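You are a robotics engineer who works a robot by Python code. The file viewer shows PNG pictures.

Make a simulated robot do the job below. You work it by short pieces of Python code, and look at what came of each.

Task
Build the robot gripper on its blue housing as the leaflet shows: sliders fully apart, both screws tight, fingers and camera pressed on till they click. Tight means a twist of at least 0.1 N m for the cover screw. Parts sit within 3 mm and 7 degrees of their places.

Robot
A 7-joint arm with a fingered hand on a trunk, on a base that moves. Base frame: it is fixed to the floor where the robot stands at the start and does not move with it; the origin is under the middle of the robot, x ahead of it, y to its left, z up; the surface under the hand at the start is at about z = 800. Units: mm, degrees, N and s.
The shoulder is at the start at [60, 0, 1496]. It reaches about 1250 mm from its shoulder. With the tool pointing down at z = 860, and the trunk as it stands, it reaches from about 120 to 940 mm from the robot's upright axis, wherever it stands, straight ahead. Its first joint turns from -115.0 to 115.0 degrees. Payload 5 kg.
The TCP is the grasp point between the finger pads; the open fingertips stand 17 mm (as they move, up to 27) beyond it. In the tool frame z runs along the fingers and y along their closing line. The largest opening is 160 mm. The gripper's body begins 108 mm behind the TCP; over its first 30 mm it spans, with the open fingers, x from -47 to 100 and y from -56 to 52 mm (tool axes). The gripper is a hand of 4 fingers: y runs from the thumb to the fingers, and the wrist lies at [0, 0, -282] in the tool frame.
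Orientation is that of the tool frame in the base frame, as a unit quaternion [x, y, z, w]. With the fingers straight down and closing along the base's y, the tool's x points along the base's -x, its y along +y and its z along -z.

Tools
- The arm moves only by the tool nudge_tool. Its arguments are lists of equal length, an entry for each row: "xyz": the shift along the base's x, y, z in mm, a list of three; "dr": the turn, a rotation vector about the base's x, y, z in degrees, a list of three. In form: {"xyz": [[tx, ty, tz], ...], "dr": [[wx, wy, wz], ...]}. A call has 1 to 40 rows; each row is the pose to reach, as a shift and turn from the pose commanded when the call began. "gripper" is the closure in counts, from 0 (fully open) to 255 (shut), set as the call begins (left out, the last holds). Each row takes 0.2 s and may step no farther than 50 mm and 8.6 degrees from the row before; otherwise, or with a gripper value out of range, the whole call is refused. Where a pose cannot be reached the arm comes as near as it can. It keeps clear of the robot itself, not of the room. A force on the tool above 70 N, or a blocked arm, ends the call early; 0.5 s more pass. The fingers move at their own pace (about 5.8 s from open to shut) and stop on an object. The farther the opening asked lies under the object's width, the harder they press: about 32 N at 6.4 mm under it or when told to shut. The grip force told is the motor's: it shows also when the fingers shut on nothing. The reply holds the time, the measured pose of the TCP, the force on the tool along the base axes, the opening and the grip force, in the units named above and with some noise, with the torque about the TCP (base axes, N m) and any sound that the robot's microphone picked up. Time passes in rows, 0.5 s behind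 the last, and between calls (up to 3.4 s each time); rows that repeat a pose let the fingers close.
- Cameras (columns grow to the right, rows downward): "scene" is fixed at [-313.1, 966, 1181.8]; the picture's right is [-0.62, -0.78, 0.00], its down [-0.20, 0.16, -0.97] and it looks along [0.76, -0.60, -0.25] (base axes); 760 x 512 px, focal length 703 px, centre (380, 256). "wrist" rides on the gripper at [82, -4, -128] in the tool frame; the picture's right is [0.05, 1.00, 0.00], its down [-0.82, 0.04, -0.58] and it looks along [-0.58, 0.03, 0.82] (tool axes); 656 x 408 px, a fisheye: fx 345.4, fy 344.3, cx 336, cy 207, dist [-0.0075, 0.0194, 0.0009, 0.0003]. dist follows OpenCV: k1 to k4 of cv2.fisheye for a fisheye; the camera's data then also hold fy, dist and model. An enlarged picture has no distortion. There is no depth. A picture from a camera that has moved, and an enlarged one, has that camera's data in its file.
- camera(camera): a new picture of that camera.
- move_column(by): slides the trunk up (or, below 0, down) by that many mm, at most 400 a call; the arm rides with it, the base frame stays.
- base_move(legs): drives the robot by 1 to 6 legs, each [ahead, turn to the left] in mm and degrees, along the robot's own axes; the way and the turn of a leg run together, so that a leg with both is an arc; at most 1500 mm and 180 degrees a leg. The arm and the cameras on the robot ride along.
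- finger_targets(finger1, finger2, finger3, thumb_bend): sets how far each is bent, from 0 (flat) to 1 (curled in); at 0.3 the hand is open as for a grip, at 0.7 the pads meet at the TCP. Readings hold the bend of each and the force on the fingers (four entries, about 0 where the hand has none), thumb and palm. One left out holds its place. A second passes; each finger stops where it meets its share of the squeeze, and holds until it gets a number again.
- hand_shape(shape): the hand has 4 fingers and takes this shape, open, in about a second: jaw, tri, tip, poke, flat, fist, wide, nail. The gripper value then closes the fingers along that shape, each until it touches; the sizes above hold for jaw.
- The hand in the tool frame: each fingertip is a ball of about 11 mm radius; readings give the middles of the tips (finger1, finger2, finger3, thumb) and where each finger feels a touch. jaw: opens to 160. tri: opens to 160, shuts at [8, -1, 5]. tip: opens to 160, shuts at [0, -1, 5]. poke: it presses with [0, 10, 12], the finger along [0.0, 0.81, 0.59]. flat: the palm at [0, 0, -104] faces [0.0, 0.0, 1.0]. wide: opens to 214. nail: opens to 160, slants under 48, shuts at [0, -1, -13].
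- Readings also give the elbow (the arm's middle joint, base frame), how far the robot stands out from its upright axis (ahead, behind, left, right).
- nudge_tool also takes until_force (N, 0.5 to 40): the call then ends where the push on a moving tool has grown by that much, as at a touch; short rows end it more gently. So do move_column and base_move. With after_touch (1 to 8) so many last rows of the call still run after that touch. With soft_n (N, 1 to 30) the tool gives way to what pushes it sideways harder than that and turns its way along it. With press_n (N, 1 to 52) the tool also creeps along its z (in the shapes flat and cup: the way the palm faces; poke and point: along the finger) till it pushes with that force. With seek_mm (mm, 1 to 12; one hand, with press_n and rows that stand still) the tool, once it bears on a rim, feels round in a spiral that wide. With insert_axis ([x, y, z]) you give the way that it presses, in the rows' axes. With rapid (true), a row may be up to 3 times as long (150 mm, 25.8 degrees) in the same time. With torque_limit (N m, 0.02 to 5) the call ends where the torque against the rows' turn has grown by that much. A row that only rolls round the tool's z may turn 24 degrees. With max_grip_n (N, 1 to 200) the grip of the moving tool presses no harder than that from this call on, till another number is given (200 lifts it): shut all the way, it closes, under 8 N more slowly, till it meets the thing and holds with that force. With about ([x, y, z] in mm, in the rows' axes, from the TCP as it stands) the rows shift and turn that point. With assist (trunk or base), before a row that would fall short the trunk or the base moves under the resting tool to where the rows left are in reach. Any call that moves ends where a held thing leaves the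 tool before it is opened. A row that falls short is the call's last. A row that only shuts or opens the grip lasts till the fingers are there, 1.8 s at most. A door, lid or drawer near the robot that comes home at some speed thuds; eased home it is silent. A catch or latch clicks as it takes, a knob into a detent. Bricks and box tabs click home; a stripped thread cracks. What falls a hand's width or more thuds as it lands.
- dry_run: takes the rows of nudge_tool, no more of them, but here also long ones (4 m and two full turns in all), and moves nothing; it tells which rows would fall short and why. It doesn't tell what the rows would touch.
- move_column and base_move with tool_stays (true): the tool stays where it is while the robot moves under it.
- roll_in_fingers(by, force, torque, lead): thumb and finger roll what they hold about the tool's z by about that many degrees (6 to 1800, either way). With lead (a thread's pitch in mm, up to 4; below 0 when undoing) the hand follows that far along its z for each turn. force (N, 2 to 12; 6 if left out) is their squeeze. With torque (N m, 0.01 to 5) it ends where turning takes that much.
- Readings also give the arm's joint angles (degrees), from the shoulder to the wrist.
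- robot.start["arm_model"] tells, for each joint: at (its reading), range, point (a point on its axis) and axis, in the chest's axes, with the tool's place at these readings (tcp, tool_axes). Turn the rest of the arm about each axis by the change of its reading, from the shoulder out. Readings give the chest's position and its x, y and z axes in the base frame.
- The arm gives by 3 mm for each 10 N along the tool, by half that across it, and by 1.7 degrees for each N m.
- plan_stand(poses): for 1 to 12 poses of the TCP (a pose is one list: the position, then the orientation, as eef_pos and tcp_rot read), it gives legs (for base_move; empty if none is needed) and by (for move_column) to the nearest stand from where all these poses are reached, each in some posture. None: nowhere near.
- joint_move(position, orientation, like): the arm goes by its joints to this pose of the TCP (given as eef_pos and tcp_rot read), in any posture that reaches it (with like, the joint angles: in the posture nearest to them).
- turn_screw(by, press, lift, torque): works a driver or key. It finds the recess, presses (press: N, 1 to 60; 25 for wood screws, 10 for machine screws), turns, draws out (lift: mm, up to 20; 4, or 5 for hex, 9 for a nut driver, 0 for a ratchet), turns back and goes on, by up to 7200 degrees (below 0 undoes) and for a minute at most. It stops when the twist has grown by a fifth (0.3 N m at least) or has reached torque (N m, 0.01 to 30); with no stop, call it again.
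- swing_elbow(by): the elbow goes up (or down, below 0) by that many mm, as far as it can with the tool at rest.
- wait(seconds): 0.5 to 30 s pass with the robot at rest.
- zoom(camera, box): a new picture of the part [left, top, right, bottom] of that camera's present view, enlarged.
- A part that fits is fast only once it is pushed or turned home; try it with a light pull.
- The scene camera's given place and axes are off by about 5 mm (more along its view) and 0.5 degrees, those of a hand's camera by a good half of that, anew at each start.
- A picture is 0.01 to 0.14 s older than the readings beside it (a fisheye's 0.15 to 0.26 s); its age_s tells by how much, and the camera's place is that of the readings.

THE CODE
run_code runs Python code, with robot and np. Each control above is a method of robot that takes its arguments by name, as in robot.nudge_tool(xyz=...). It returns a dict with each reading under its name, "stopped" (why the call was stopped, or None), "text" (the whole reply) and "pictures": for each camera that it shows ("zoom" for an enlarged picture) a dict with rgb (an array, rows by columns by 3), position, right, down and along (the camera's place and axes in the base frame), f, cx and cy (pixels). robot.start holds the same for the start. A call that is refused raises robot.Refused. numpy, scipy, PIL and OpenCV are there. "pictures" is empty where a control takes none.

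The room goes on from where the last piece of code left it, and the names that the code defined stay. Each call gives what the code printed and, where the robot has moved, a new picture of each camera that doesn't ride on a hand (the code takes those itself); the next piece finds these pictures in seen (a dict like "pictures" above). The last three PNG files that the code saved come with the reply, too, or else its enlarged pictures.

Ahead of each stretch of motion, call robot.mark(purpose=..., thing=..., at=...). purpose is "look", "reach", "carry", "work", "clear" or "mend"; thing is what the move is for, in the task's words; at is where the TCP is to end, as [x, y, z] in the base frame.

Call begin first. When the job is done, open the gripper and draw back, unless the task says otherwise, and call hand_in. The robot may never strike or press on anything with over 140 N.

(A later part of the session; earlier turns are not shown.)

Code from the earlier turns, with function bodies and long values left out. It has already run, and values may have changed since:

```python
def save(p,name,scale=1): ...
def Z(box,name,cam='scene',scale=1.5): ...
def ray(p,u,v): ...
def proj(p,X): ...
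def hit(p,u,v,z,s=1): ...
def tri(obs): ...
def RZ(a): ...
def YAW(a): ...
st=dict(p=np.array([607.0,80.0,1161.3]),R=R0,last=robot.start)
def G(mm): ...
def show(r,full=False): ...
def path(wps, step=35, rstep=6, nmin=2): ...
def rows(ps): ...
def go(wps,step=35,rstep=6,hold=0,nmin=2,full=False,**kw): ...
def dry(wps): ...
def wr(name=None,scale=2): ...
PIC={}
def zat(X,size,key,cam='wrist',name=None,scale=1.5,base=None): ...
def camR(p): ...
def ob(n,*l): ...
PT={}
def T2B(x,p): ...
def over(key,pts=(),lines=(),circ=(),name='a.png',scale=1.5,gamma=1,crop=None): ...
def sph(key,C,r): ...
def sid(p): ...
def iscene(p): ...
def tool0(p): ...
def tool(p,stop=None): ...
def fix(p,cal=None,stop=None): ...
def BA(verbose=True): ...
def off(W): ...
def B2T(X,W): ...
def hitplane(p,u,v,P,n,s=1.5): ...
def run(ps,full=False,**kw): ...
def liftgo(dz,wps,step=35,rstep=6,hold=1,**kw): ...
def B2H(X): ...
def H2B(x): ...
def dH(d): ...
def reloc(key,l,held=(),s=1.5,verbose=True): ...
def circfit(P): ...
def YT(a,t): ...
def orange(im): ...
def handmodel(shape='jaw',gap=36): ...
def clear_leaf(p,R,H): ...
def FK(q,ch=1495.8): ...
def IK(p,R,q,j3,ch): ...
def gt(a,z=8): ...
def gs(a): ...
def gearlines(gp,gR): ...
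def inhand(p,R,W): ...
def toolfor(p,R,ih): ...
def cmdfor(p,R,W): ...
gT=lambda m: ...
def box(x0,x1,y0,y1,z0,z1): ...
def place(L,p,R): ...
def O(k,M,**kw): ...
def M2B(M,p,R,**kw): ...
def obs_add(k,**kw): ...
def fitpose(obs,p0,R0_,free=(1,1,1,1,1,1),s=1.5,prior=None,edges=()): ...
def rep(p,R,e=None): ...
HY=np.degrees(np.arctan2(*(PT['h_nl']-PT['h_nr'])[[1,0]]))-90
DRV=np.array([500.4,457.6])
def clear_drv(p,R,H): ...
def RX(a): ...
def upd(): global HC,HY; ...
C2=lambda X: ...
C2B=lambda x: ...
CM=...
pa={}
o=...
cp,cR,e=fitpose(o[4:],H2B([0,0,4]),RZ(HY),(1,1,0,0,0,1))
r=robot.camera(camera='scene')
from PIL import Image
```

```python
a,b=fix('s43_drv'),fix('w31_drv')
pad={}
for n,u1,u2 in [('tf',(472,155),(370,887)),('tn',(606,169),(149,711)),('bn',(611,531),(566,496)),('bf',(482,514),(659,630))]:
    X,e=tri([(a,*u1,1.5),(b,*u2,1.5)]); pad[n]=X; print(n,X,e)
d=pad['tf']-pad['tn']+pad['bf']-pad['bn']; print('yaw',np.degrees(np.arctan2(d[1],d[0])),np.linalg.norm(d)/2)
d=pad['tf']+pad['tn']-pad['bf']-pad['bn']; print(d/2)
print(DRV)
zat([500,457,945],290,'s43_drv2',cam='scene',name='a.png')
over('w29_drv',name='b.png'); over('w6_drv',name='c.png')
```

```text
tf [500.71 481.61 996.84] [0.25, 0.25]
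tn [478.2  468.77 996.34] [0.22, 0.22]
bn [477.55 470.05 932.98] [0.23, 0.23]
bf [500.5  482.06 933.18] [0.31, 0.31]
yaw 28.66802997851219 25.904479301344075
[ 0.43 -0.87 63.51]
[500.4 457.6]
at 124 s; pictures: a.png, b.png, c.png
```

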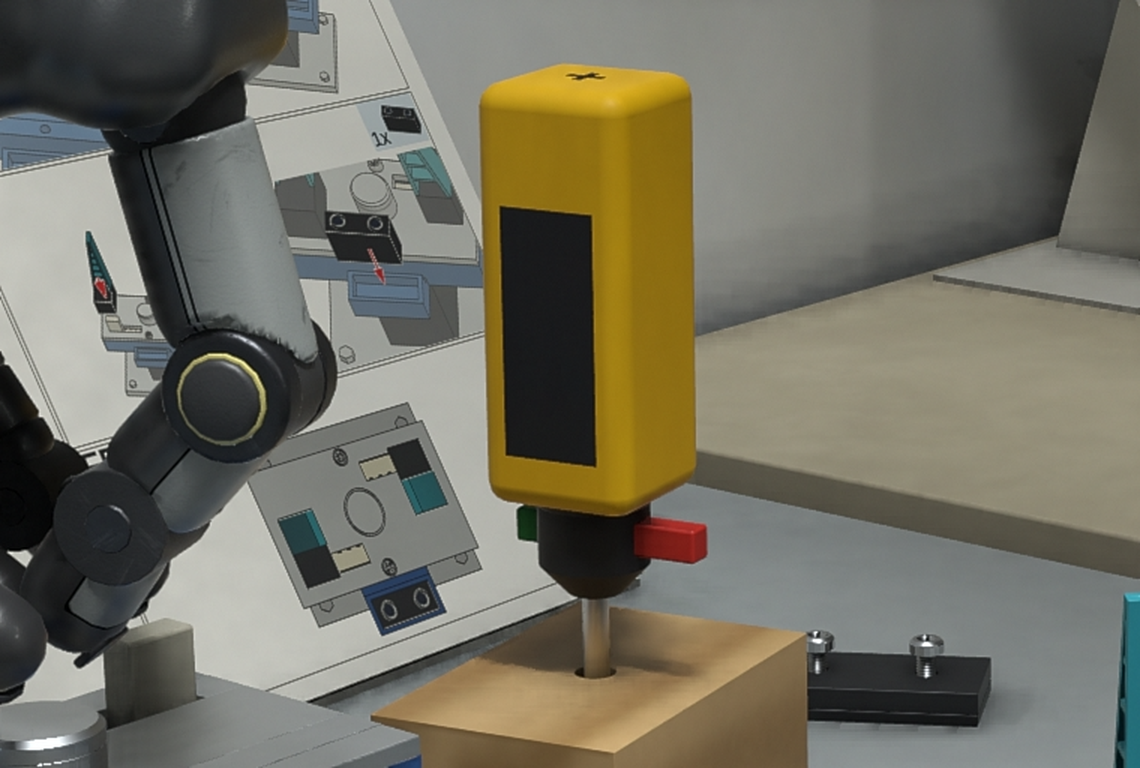

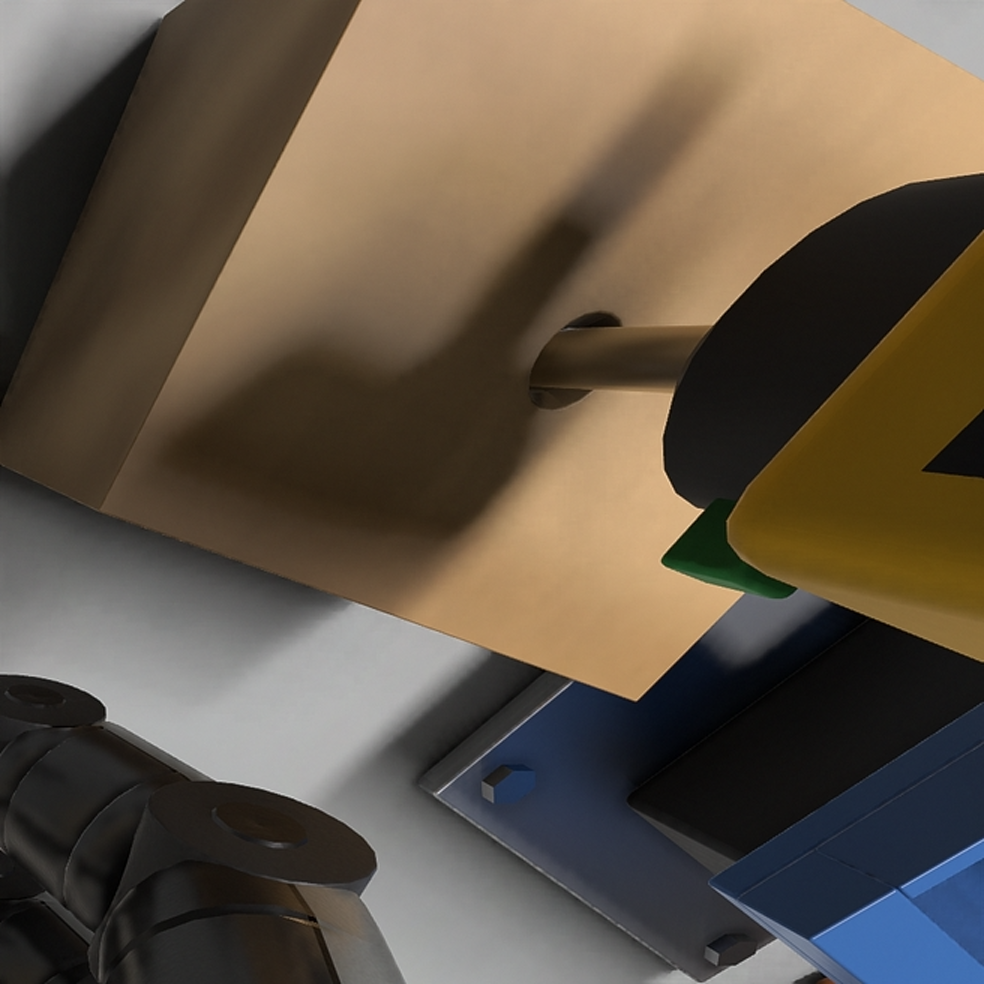

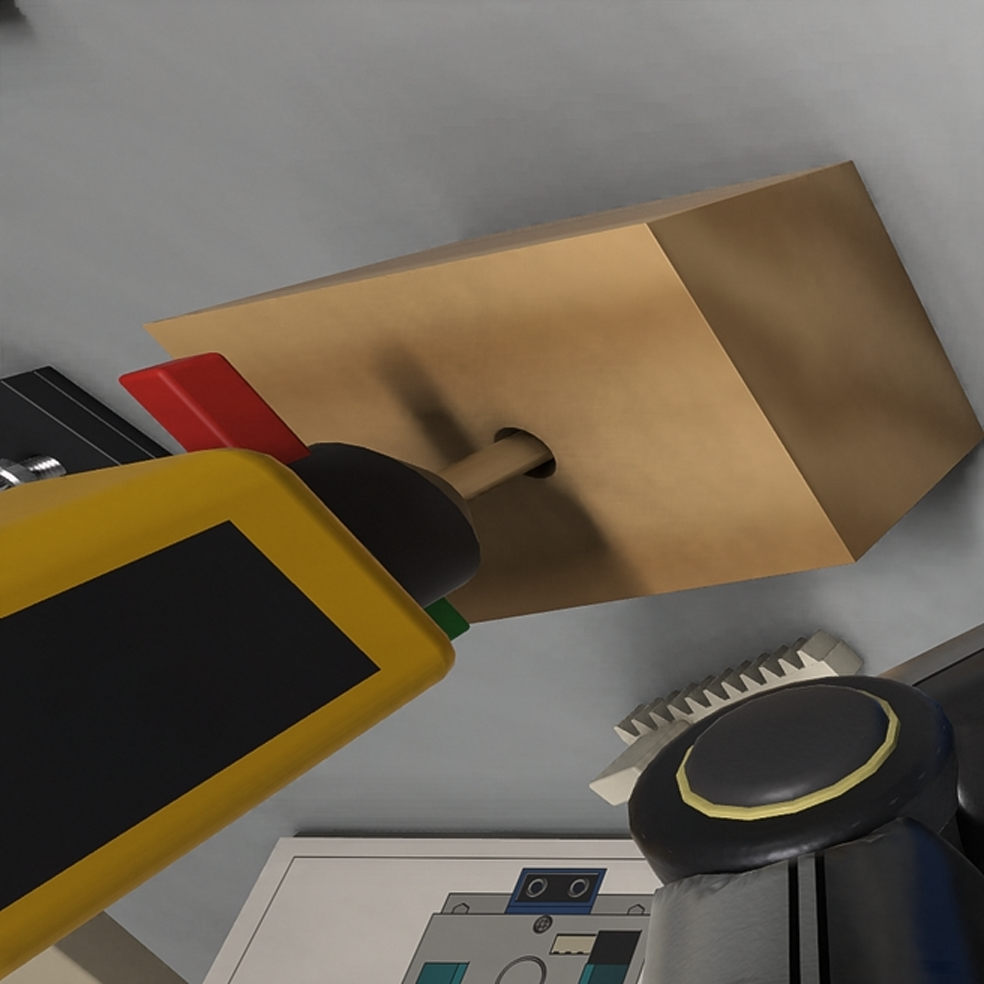

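```python
a=fix('s43_drv2')
Xt,e=tri([(a,585,76.5,1.5),(fix('w1_leaf'),380,368,1.5)]); print('top',Xt,e)
Xh,e=tri([(a,595,673,1.5),(fix('w6_drv'),525,452,1.5),(fix('w29_drv'),575,360,1.5),(fix('w31_drv'),680,482,1.5)]); print('hole',Xh,e)
n=RZ(28.5).apply([0,1,0]); ex=RZ(28.5).apply([1,0,0])
def onpl(p,u,v,X0,n,s=1.5):
    o,d=ray(p,u/s,v/s); return o+d*((np.array(X0)-o)@n)/(d@n)
ax=np.r_[Xh[:2],0]
for nm,uv,o_ in [('green top',(517,508),3.5),('green bot',(517,537),3.5),('red top',(697,528),3.5),('red bot',(697,563),3.5),('chuck bot',(595,592),0),('body bot',(593,493),0)]:
    X=onpl(a,*uv,ax+n*o_,n); print(nm,(X-ax)@ex,X[2])
pc=sum(pad.values())/4; print('pad c',pc,(pc-ax)@n,(pc-ax)@ex)
Rd=RZ(28.5)
L=[]
for z in (921,1027):
    L.append([ax+Rd.apply([sx*20,sy*20,0])+[0,0,z] for sx,sy in[(1,1),(1,-1),(-1,-1),(-1,1),(1,1)]])
over('s43_drv2',lines=L,name='a.png'); over('w1_leaf',lines=L,name='b.png'); over('w1_drv',lines=L,name='c.png')
print(robot.start['arm_model'])
```

```text
top [ 498.4   456.9  1027.08] [0.03, 0.03]
hole [499.66 457.59 870.73] [0.07, 0.16, 0.06, 0.1]
green top 19.782924858300742 913.899567662999
green bot 20.04849474144836 906.0891613174458
red top -32.372872901134684 914.5207807521754
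red bot -32.18574955615962 905.280595150298
chuck bot -0.5432751084455777 892.7746911446874
body bot -0.702657086029002 919.2904930793939
pad c [489.24 475.62 964.84] 20.818772203273888 -0.5571526366404518
{'at': [-10.31, 38.88, -2.4, 120.11, 4.19, 21.09, -85.46], 'range': [[-112.0, 112.0], [-18.0, 155.0], [-147.0, 147.0], [2.0, 147.0], [-164.0, 164.0], [-115.0, 115.0], [-172.0, 172.0]], 'point': [[59.9, -0.2, -99.9], [59.9, -0.2, 0.1], [152.3, 16.6, 116.7], [401.5, 60.1, 361.6], [494.2, 70.6, 239.6], [606.6, 79.6, -52.8], [606.7, 79.6, -122.8]], 'axis': [[0.0001, 0.0001, -1.0], [-0.179, 0.9838, 0.0001], [0.6175, 0.1123, 0.7785], [-0.1469, 0.9888, -0.0261], [0.3588, 0.0286, -0.933], [-0.0791, 0.9969, 0.0002], [0.0001, 0.0002, -1.0]], 'slides': [False, False, False, False, False, False, False], 'tcp': [606.7, 79.7, -334.5], 'tool_axes': [[-1.0, 0.0, -0.0001], [0.0, 1.0, 0.0002], [0.0001, 0.0002, -1.0]]}
at 124 s; pictures: a.png, b.png, c.png
```

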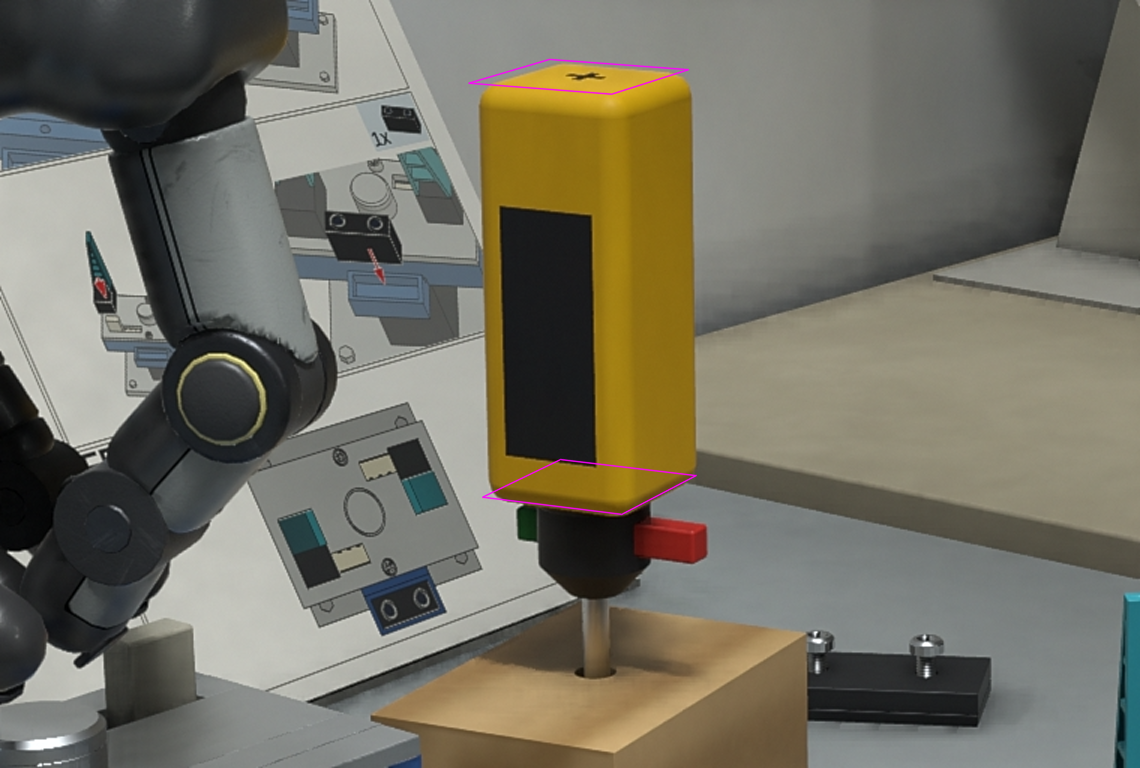

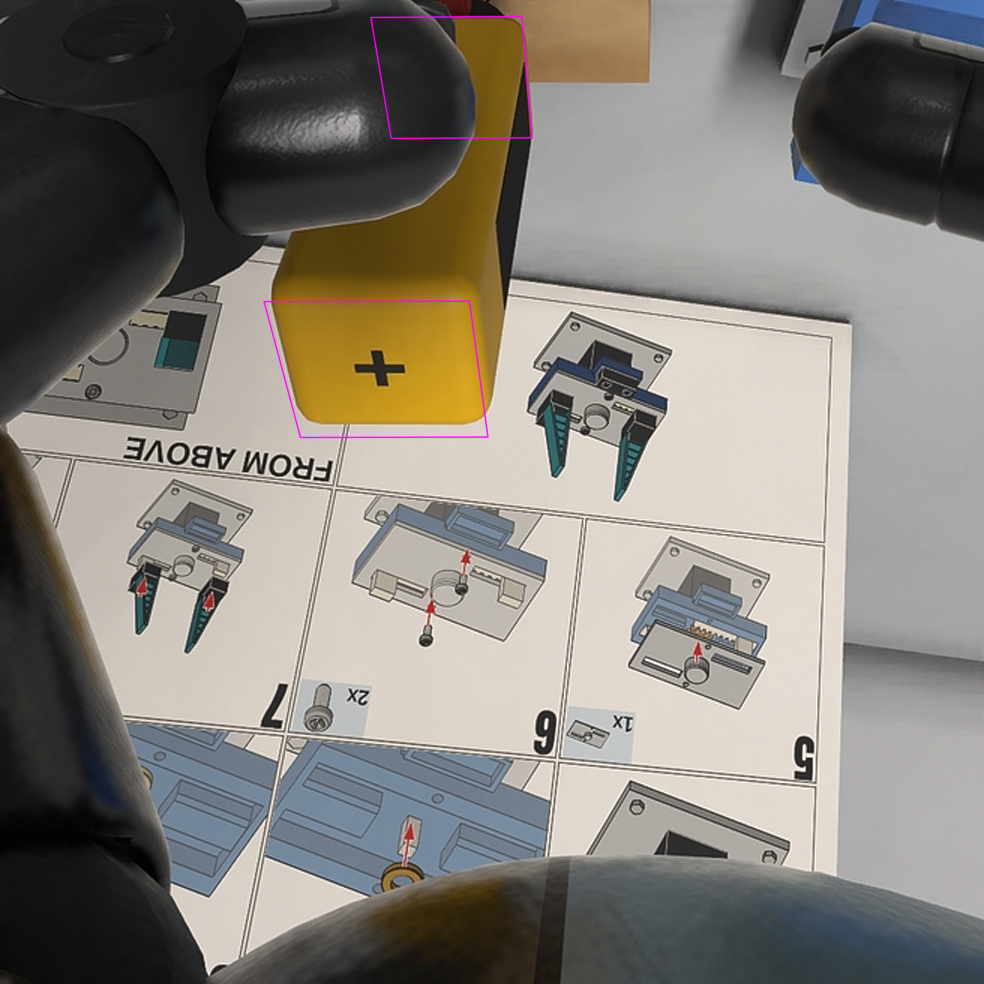

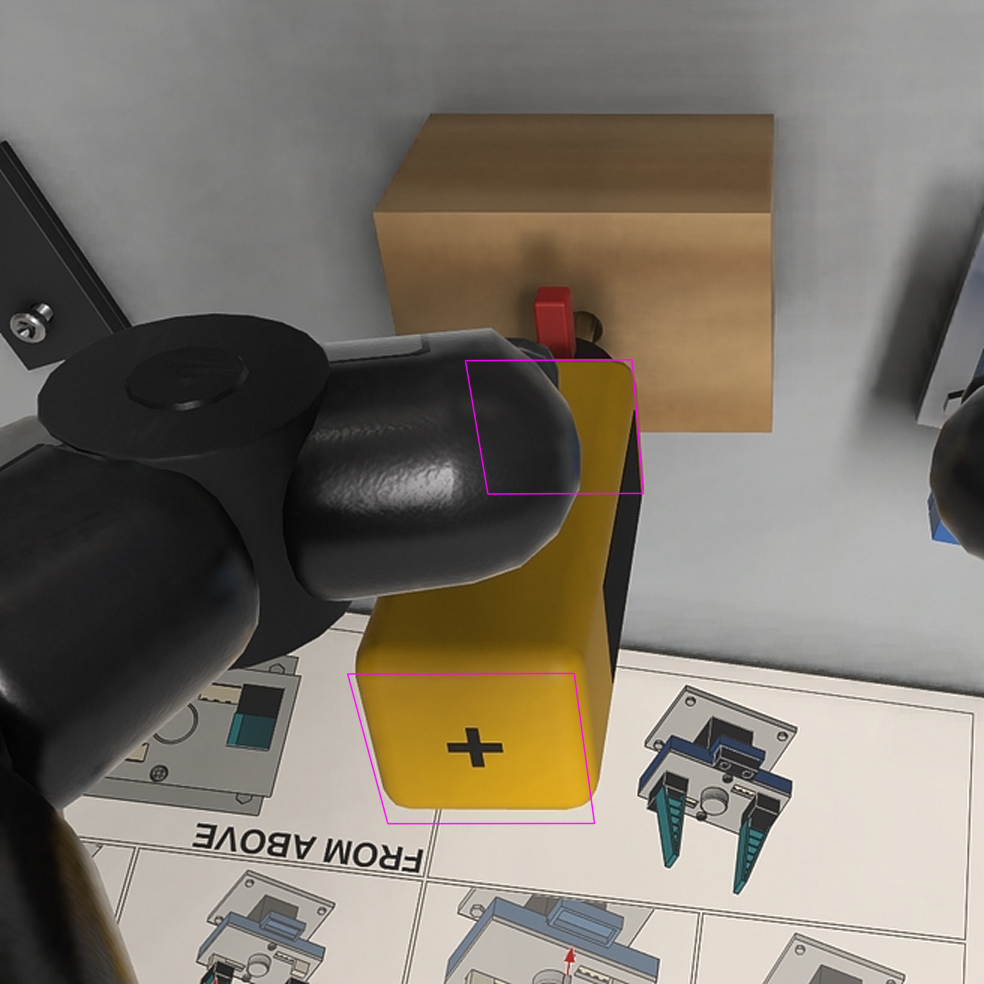

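```python
DRV=np.array([499.0,457.2]); OFF=np.array([-1.8,-0.5,-0.4])
Rg=YAW(-151.5)
p0=st['p'].copy()
wps=[(p0+[0,0,35],YAW(-56)),([452,600,1040],YAW(-85)),([478,520,1075],YAW(-122)),(np.r_[DRV,1068]+OFF,Rg),(np.r_[DRV,1000]+OFF,Rg)]
ps=path(wps,30,7)
for i,(p,R) in enumerate(ps):
    g=min(66,27*.2*(i+1)); Hh=handmodel(gap=g)
    print(i,np.round(p),round(g),clear_drv(p,R,Hh),clear_leaf(p,R,Hh))
print(dry(wps))
```

```text
0 [442. 632. 953.] 5 (np.float64(109.8), np.float64(112.8)) (np.float64(1466.5), array([  40.  ,  -16.33, -157.  ]), np.float64(-519.0))
1 [443. 629. 979.] 11 (np.float64(116.1), np.float64(126.9)) (np.float64(287.3), array([ -40.,   -1., -114.]), np.float64(-517.2))
2 [445. 622. 994.] 16 (np.float64(106.1), np.float64(132.3)) (np.float64(302.1), array([ -13.33,   -1.  , -114.  ]), np.float64(-510.1))
3 [ 448.  615. 1010.] 22 (np.float64(95.8), np.float64(139.6)) (np.float64(325.7), array([   0.,   -1., -114.]), np.float64(-501.8))
4 [ 450.  607. 1025.] 27 (np.float64(84.8), np.float64(148.6)) (np.float64(1144.8), array([   0.,    0., -282.]), np.float64(-492.2))
5 [ 452.  599. 1040.] 32 (np.float64(74.2), np.float64(158.7)) (np.float64(505.3), array([-30. ,  31.4,   2.8]), np.float64(-481.1))
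6 [ 457.  585. 1047.] 38 (np.float64(56.8), np.float64(160.0)) (np.float64(244.2), array([-30. ,  46.7,  -9.8]), np.float64(-461.5))
7 [ 462.  570. 1053.] 43 (np.float64(41.1), np.float64(163.3)) (np.float64(308.4), array([   0.  ,   29.67, -114.  ]), np.float64(-440.8))
8 [ 467.  555. 1060.] 49 (np.float64(28.9), np.float64(168.6)) (np.float64(279.5), array([ 0. , 47.9, -5.6]), np.float64(-419.1))
9 [ 471.  540. 1066.] 54 (np.float64(22.8), np.float64(175.0)) (np.float64(300.2), array([  13.33,   45.  , -114.  ]), np.float64(-396.5))
10 [ 476.  526. 1072.] 59 (np.float64(25.5), np.float64(181.5)) (np.float64(315.8), array([  40.,   -1., -114.]), np.float64(-376.0))
11 [ 481.  511. 1074.] 65 (np.float64(27.0), np.float64(183.0)) (np.float64(539.9), array([  40.  ,   29.67, -114.  ]), np.float64(-364.6))
12 [ 485.  496. 1072.] 66 (np.float64(25.2), np.float64(181.2)) (np.float64(631.3), array([  50.,   -4., -128.]), np.float64(-352.5))
13 [ 490.  482. 1071.] 66 (np.float64(23.5), np.float64(179.5)) (np.float64(303.8), array([  57.6,   -4. , -129.4]), np.float64(-339.5))
14 [ 494.  467. 1069.] 66 (np.float64(23.4), np.float64(177.8)) (np.float64(615.8), array([  65.2,   -4. , -130.8]), np.float64(-325.6))
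15 [ 497.  457. 1059.] 66 (np.float64(20.1), np.float64(168.4)) (np.float64(1807.8), array([  72.8,   -4. , -132.2]), np.float64(-315.1))
16 [ 497.  457. 1030.] 66 (np.float64(7.6), np.float64(139.2)) (np.float64(1805.6), array([  72.8,   -4. , -132.2]), np.float64(-315.1))
17 [ 497.  457. 1010.] 66 (np.float64(7.6), np.float64(118.8)) (np.float64(1804.1), array([  72.8,   -4. , -132.2]), np.float64(-315.1))
18 [ 497.  457. 1000.] 66 (np.float64(7.6), np.float64(108.6)) (np.float64(1803.4), array([  72.8,   -4. , -132.2]), np.float64(-315.1))
every row is in reach
fingertips at the last pose, as now bent (base frame): [[522.0, 472.0, 997.0], [502.0, 445.0, 995.0], [469.0, 443.0, 996.0], [492.0, 464.0, 999.0]]
None
at 124 s; pictures: scene
```

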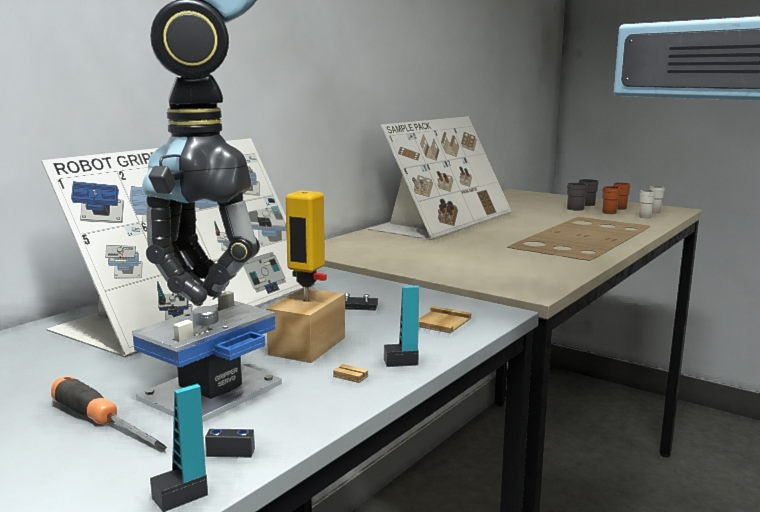

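```python
robot.mark(purpose='reach',thing='electric screwdriver',at=[497.2,456.7,962])
wps=[(p0+[0,0,35],YAW(-56)),([452,600,1045],YAW(-85)),([478,520,1080],YAW(-124)),(np.r_[DRV,1075]+OFF,Rg),(np.r_[DRV,990]+OFF,Rg)]
r=go(wps,28,7,hold=3,gripper=G(62),max_grip_n=200)
print(r['joint angles'],r['fingertips'])
wr('b.png')
zat([499,457,945],290,'s44',cam='scene',name='a.png')
zat([500,457,890],170,'w44',name='c.png')
```

```text
t 129.0 cmd [497.2 456.7 989.6] meas [497.2, 456.1, 988.9] rerr [ 0.11  0.03 -0.15] F [-0.5, 0.0, -0.4] T [-0.01, 0.02, 0.03] gap 60.6 grip 0.2 stop None
   {'mean force': [0.02, 0.29, -0.28], "joints allow a turn about the tool's z of": [120.0, -330.0]}
[-54.8, 46.2, -11.0, 107.9, 17.5, 27.4, 93.2] [[29.7, 41.0, 6.6], [0.0, 40.2, 6.6], [-29.2, 40.9, 5.6], [0.7, -43.1, 4.4]]
at 129 s; pictures: scene, b.png, a.png, c.png
```

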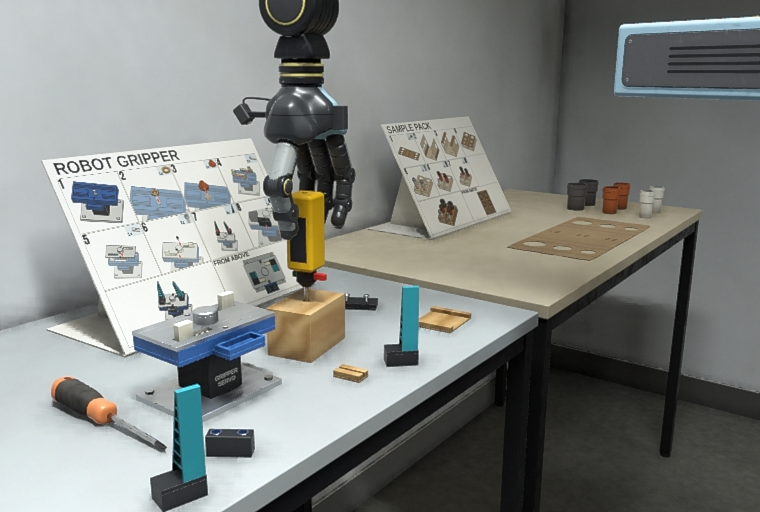

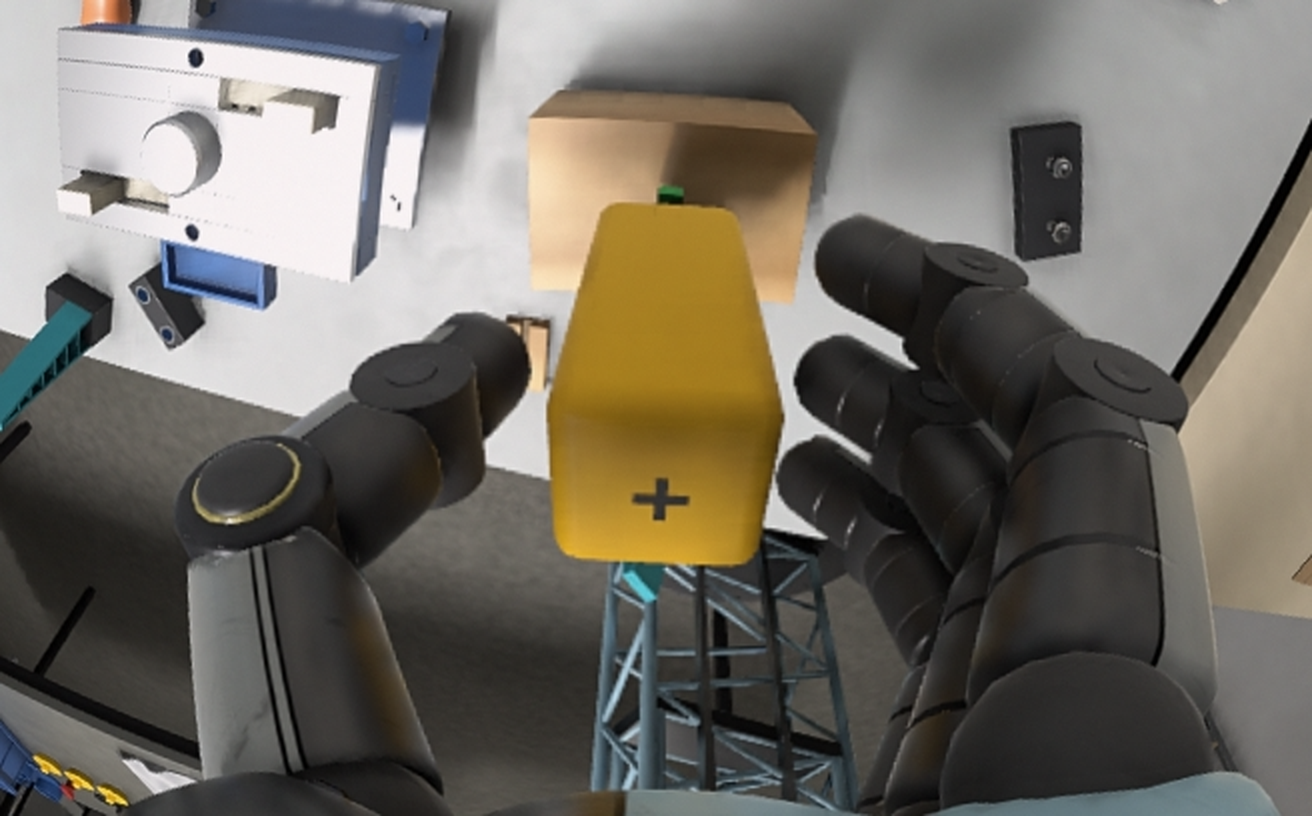

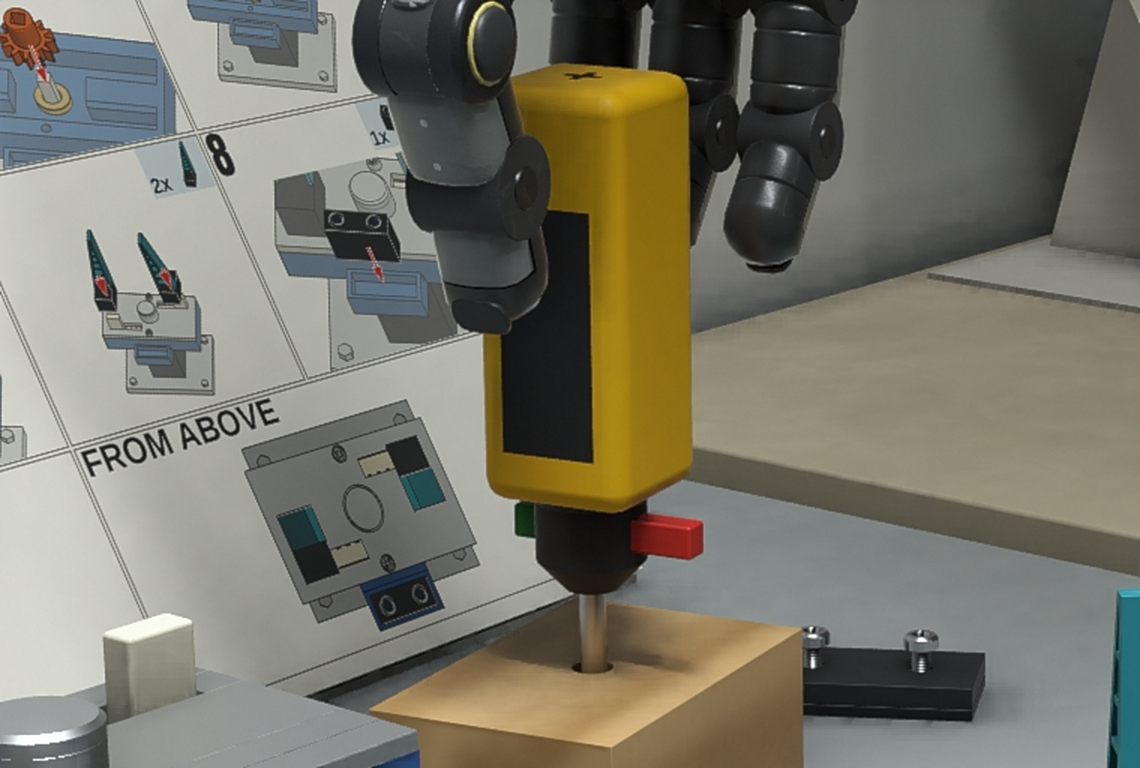

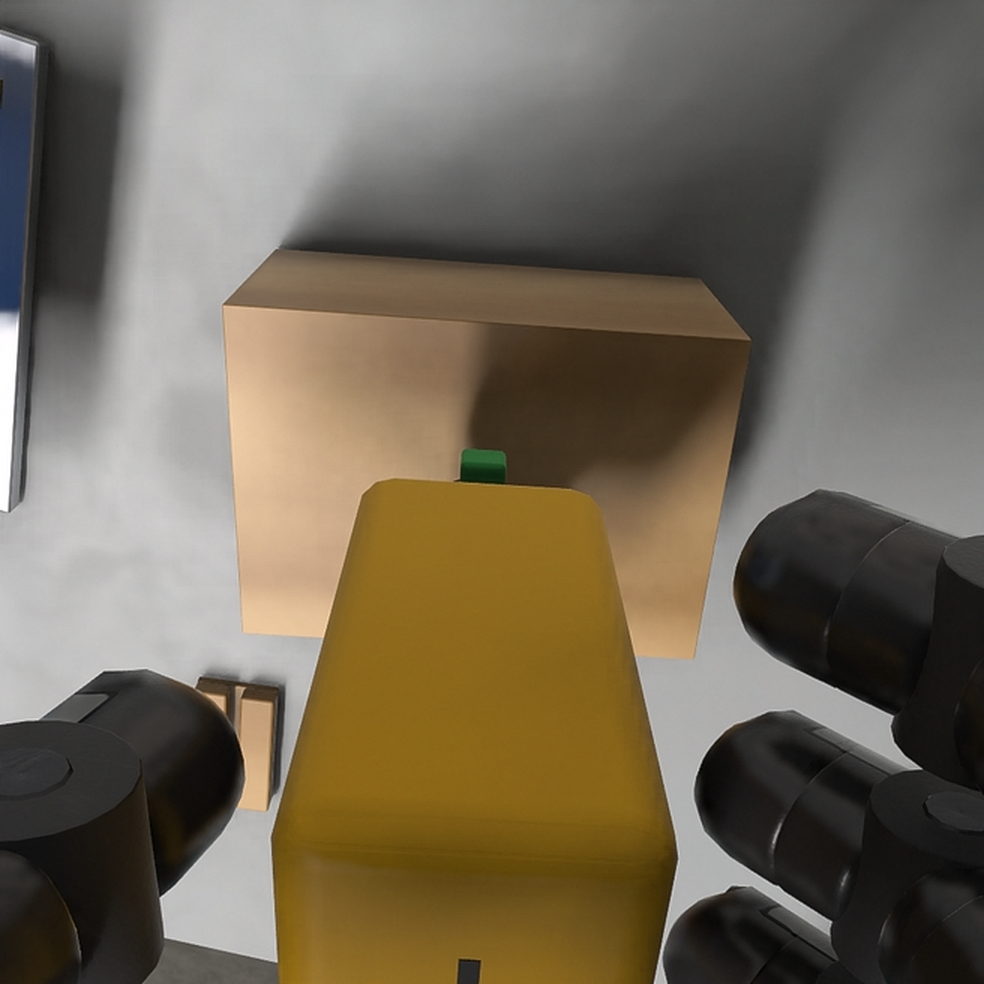

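```python
zat([601,294,815],90,'w44_screws',name='a.png')
zat([446,635,894],150,'w44_cover',name='b.png')
zat([498.4,456.9,1027],60,'w44_top',name='c.png')
```

```text
at 129 s; pictures: a.png, b.png, c.png
```

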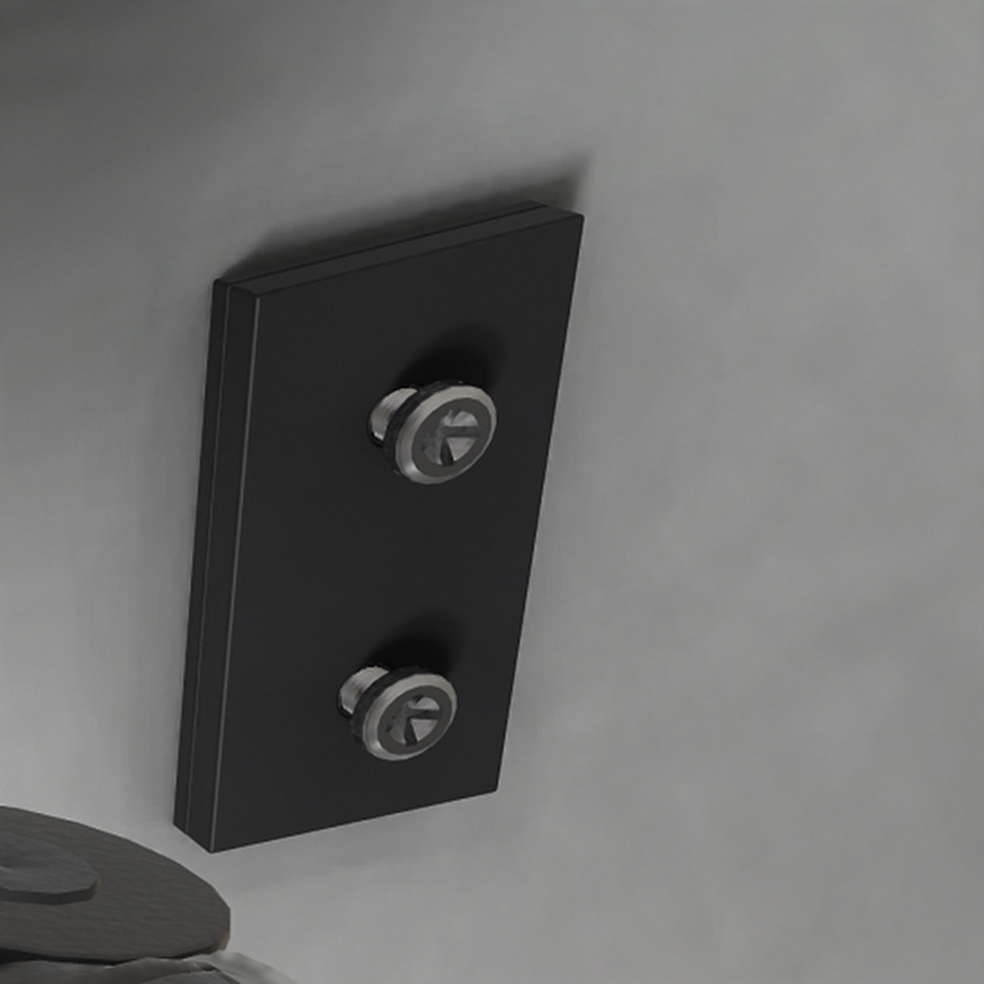

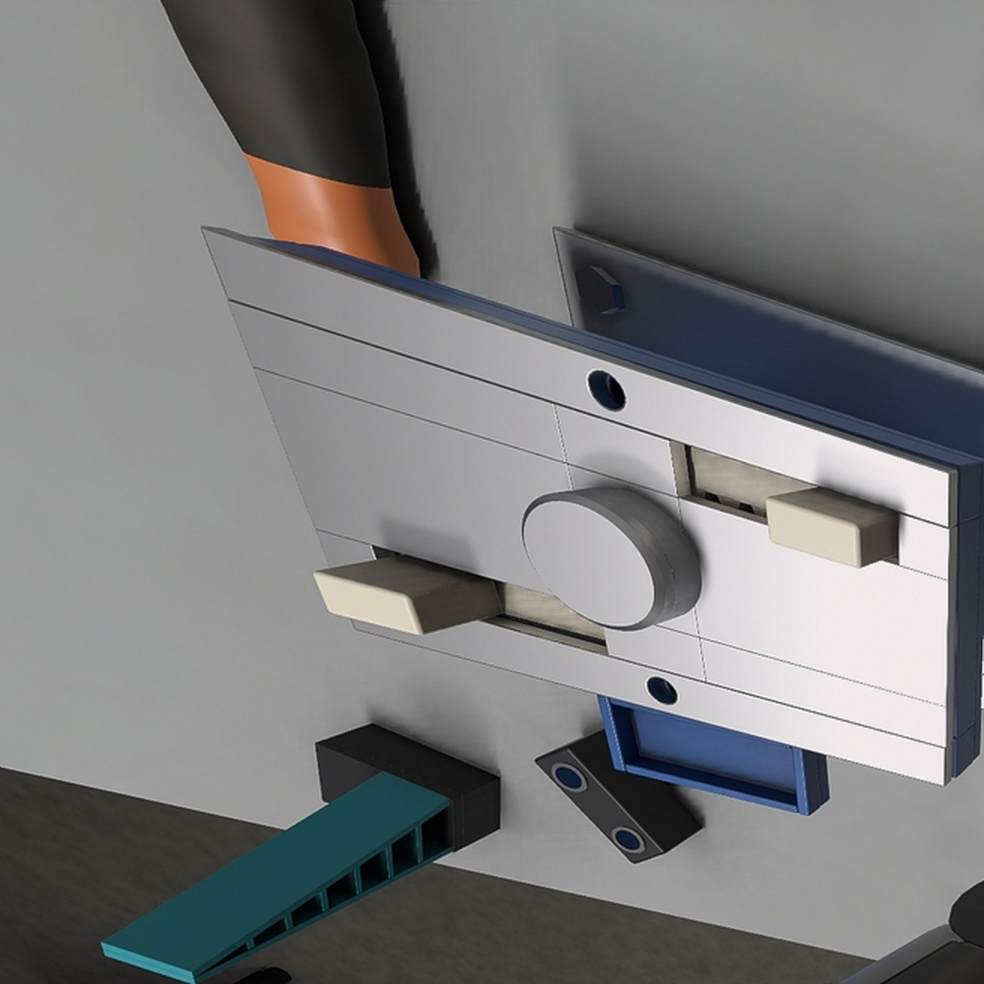

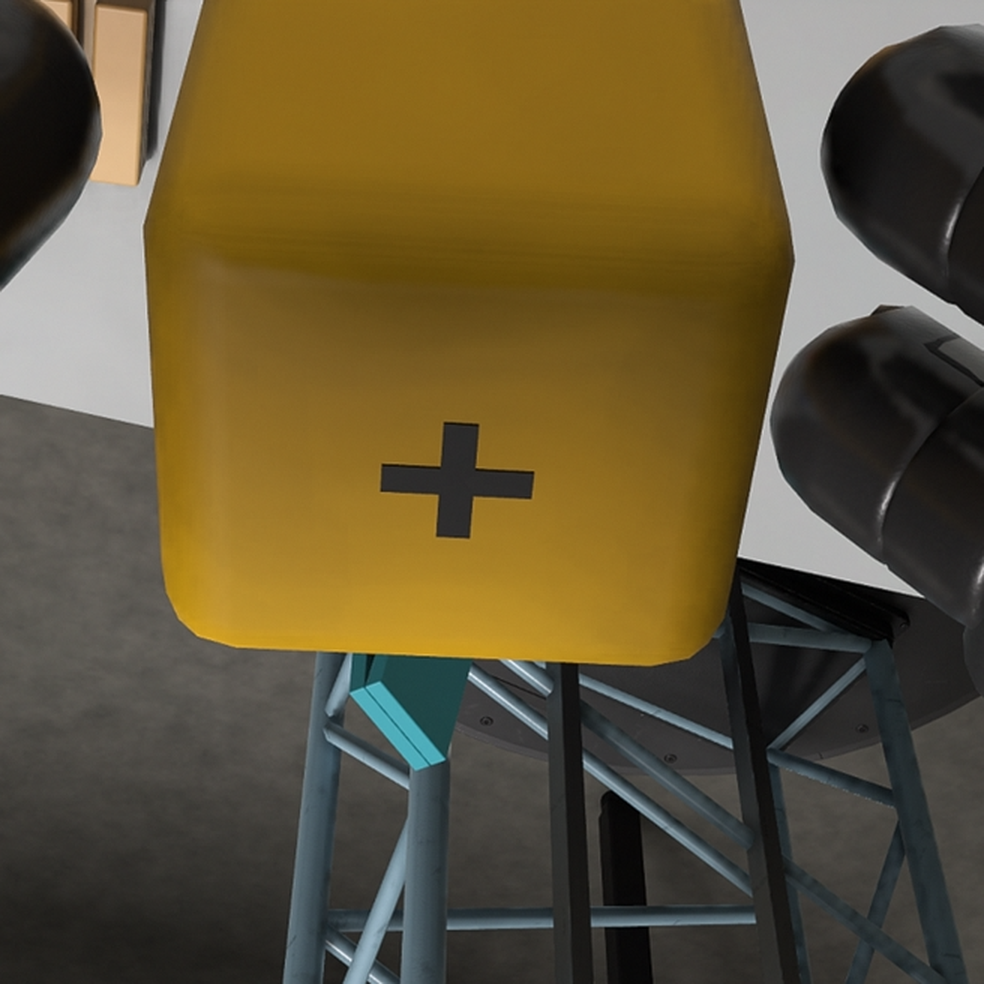

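```python
zat([601,294,818],110,'s44_screws',cam='scene',name='a.png')
zat([446,635,894],150,'s44_cover',cam='scene',name='b.png')
zat([740,480,940],520,'s44_leaf',cam='scene',name='c.png')
```

```text
at 129 s; pictures: a.png, b.png, c.png
```

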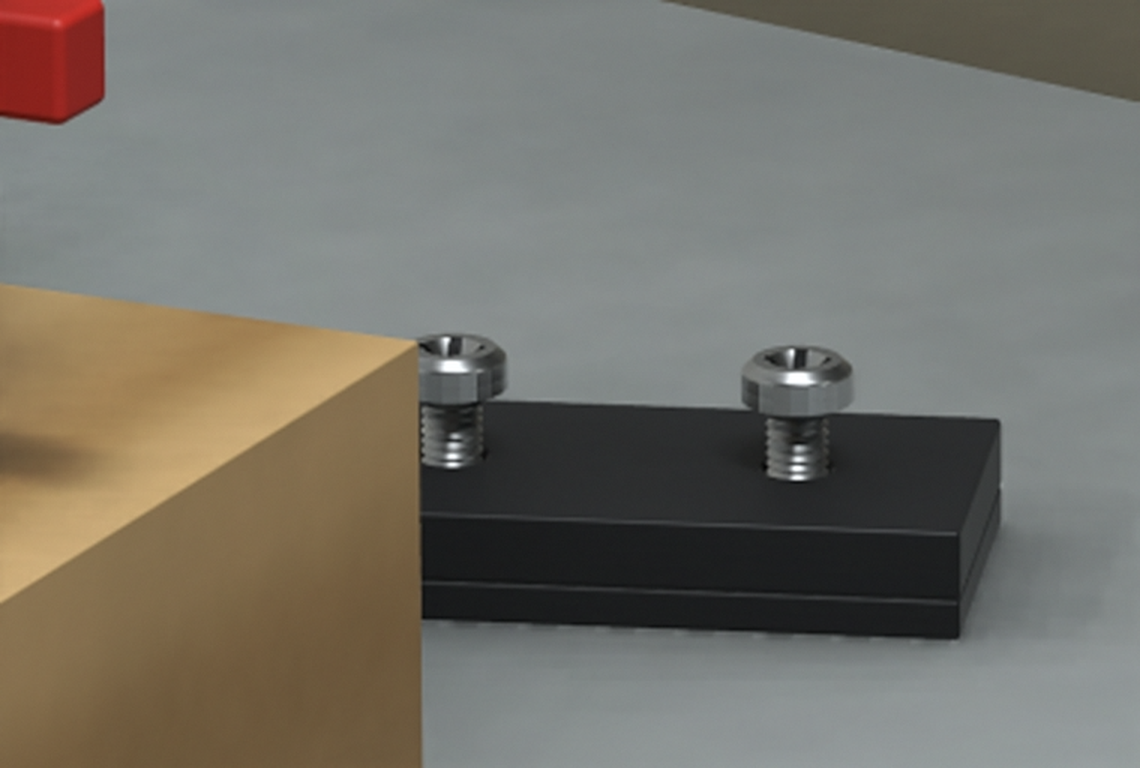

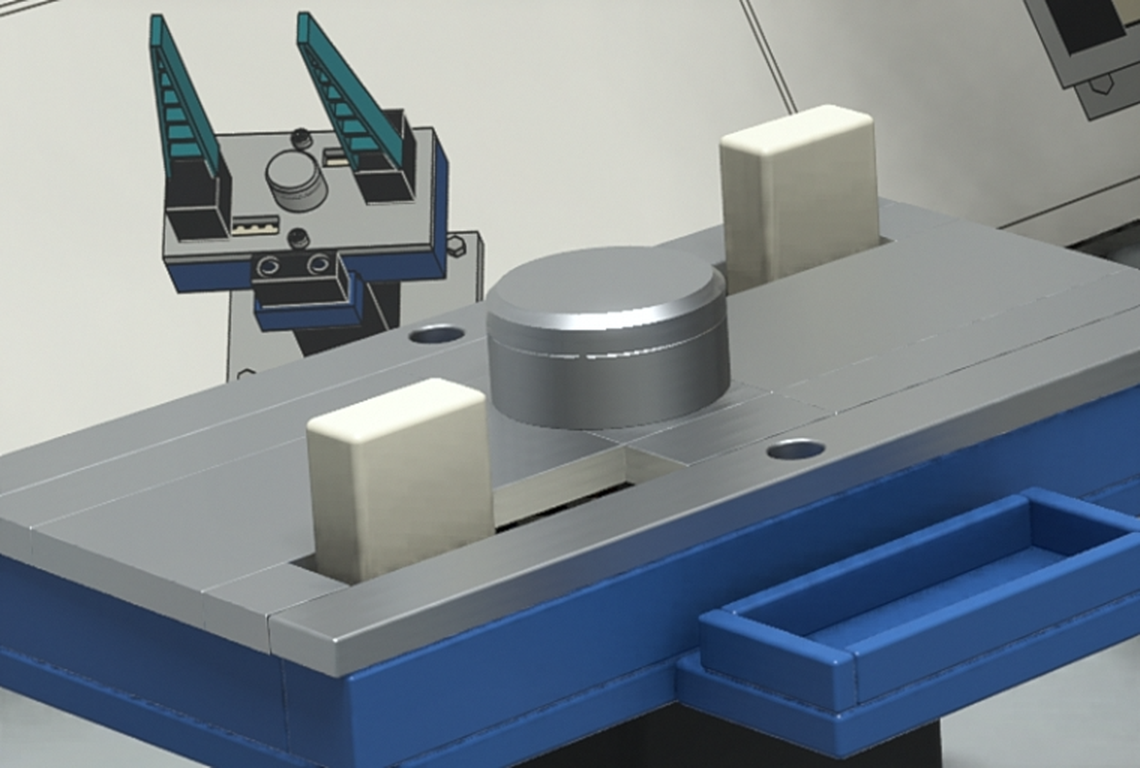

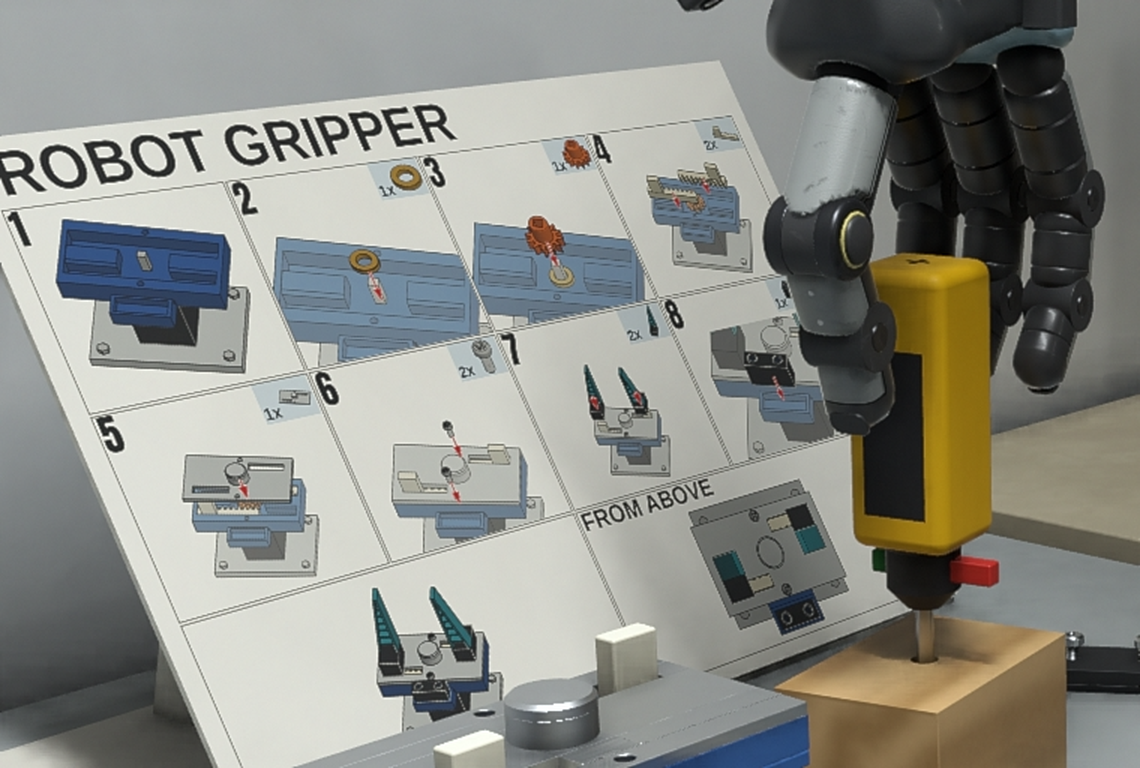

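```python
reloc('w44',[('bl_tfl',223.5,305),('bl_tl',243.5,633),('bl_tr',694,658),('bl_tfr',750,340),('w44_top',Xt,457,481),('w44_cover','lens1',569,776),('w44_cover','lens2',627,839)][:5])
for nm,u1,u2 in [('screw2',(453,348),(452,437)),('screw1',(798,360),(415,718.5))]:
    X,e=tri([(fix('s44_screws'),*u1,1.5),(fix('w44_screws'),*u2,1.5)]); print(nm,X,e); PT[nm]=X
for nm,u1,u2 in [('ch_far',(437,333.5),(606,389.5)),('ch_near',(796,449),(662,690.5))]:
    X,e=tri([(fix('s44_cover'),*u1,1.5),(fix('w44_cover'),*u2,1.5)]); print(nm,X,e,B2H(X)); PT[nm]=X
X=hit(fix('w44_top'),457,481,1027.1,1.5); print('top in tool',B2T(X,'w44_top'),'hole in tool',B2T(Xh,'w44'))
e1=hit(fix('w44_top'),381,477.5,1027.1,1.5); e2=hit(fix('w44_top'),533,485.5,1027.1,1.5); d=B2T(e2,'w44')-B2T(e1,'w44'); print(d,np.degrees(np.arctan2(d[0],d[1])))
e1=hit(fix('w44_top'),235,647,1027.1,1.5); e2=hit(fix('w44_top'),655,666,1027.1,1.5); d=B2T(e2,'w44')-B2T(e1,'w44'); print(d,np.degrees(np.arctan2(d[0],d[1])))
```

```text
reloc [0.85 0.58 0.09 0.05 0.05 0.02] res [0.25 0.18 0.56 0.68 0.14] tool [498.79 457.7  989.75] cmd-tool [-1.59 -1.   -0.15]
screw2 [612.63 306.54 822.94] [0.49, 0.49]
screw1 [588.89 282.39 822.87] [0.54, 0.54]
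ch_far [479.95 644.63 895.09] [0.15, 0.15] [35.17  0.75  5.18]
ch_near [411.06 626.94 894.94] [0.06, 0.06] [-35.95   1.61   5.02]
top in tool [ -0.64   0.33 -37.35] hole in tool [  0.86   0.7  119.02]
[-0.11 10.07 -0.02] -0.6122978775802677
[-0.14 29.98 -0.05] -0.2713790105531016
at 129 s; pictures: none, as the robot has not moved
```

```python
zat(H2B([0,-75,0]),90,'w44_cR',name='a.png')
zat(H2B([35.5,0,4]),40,'w44_hf',name='b.png')
zat(H2B([0,74,0]),105,'s44_L',cam='scene',name='c.png')
```

```text
at 129 s; pictures: a.png, b.png, c.png
```

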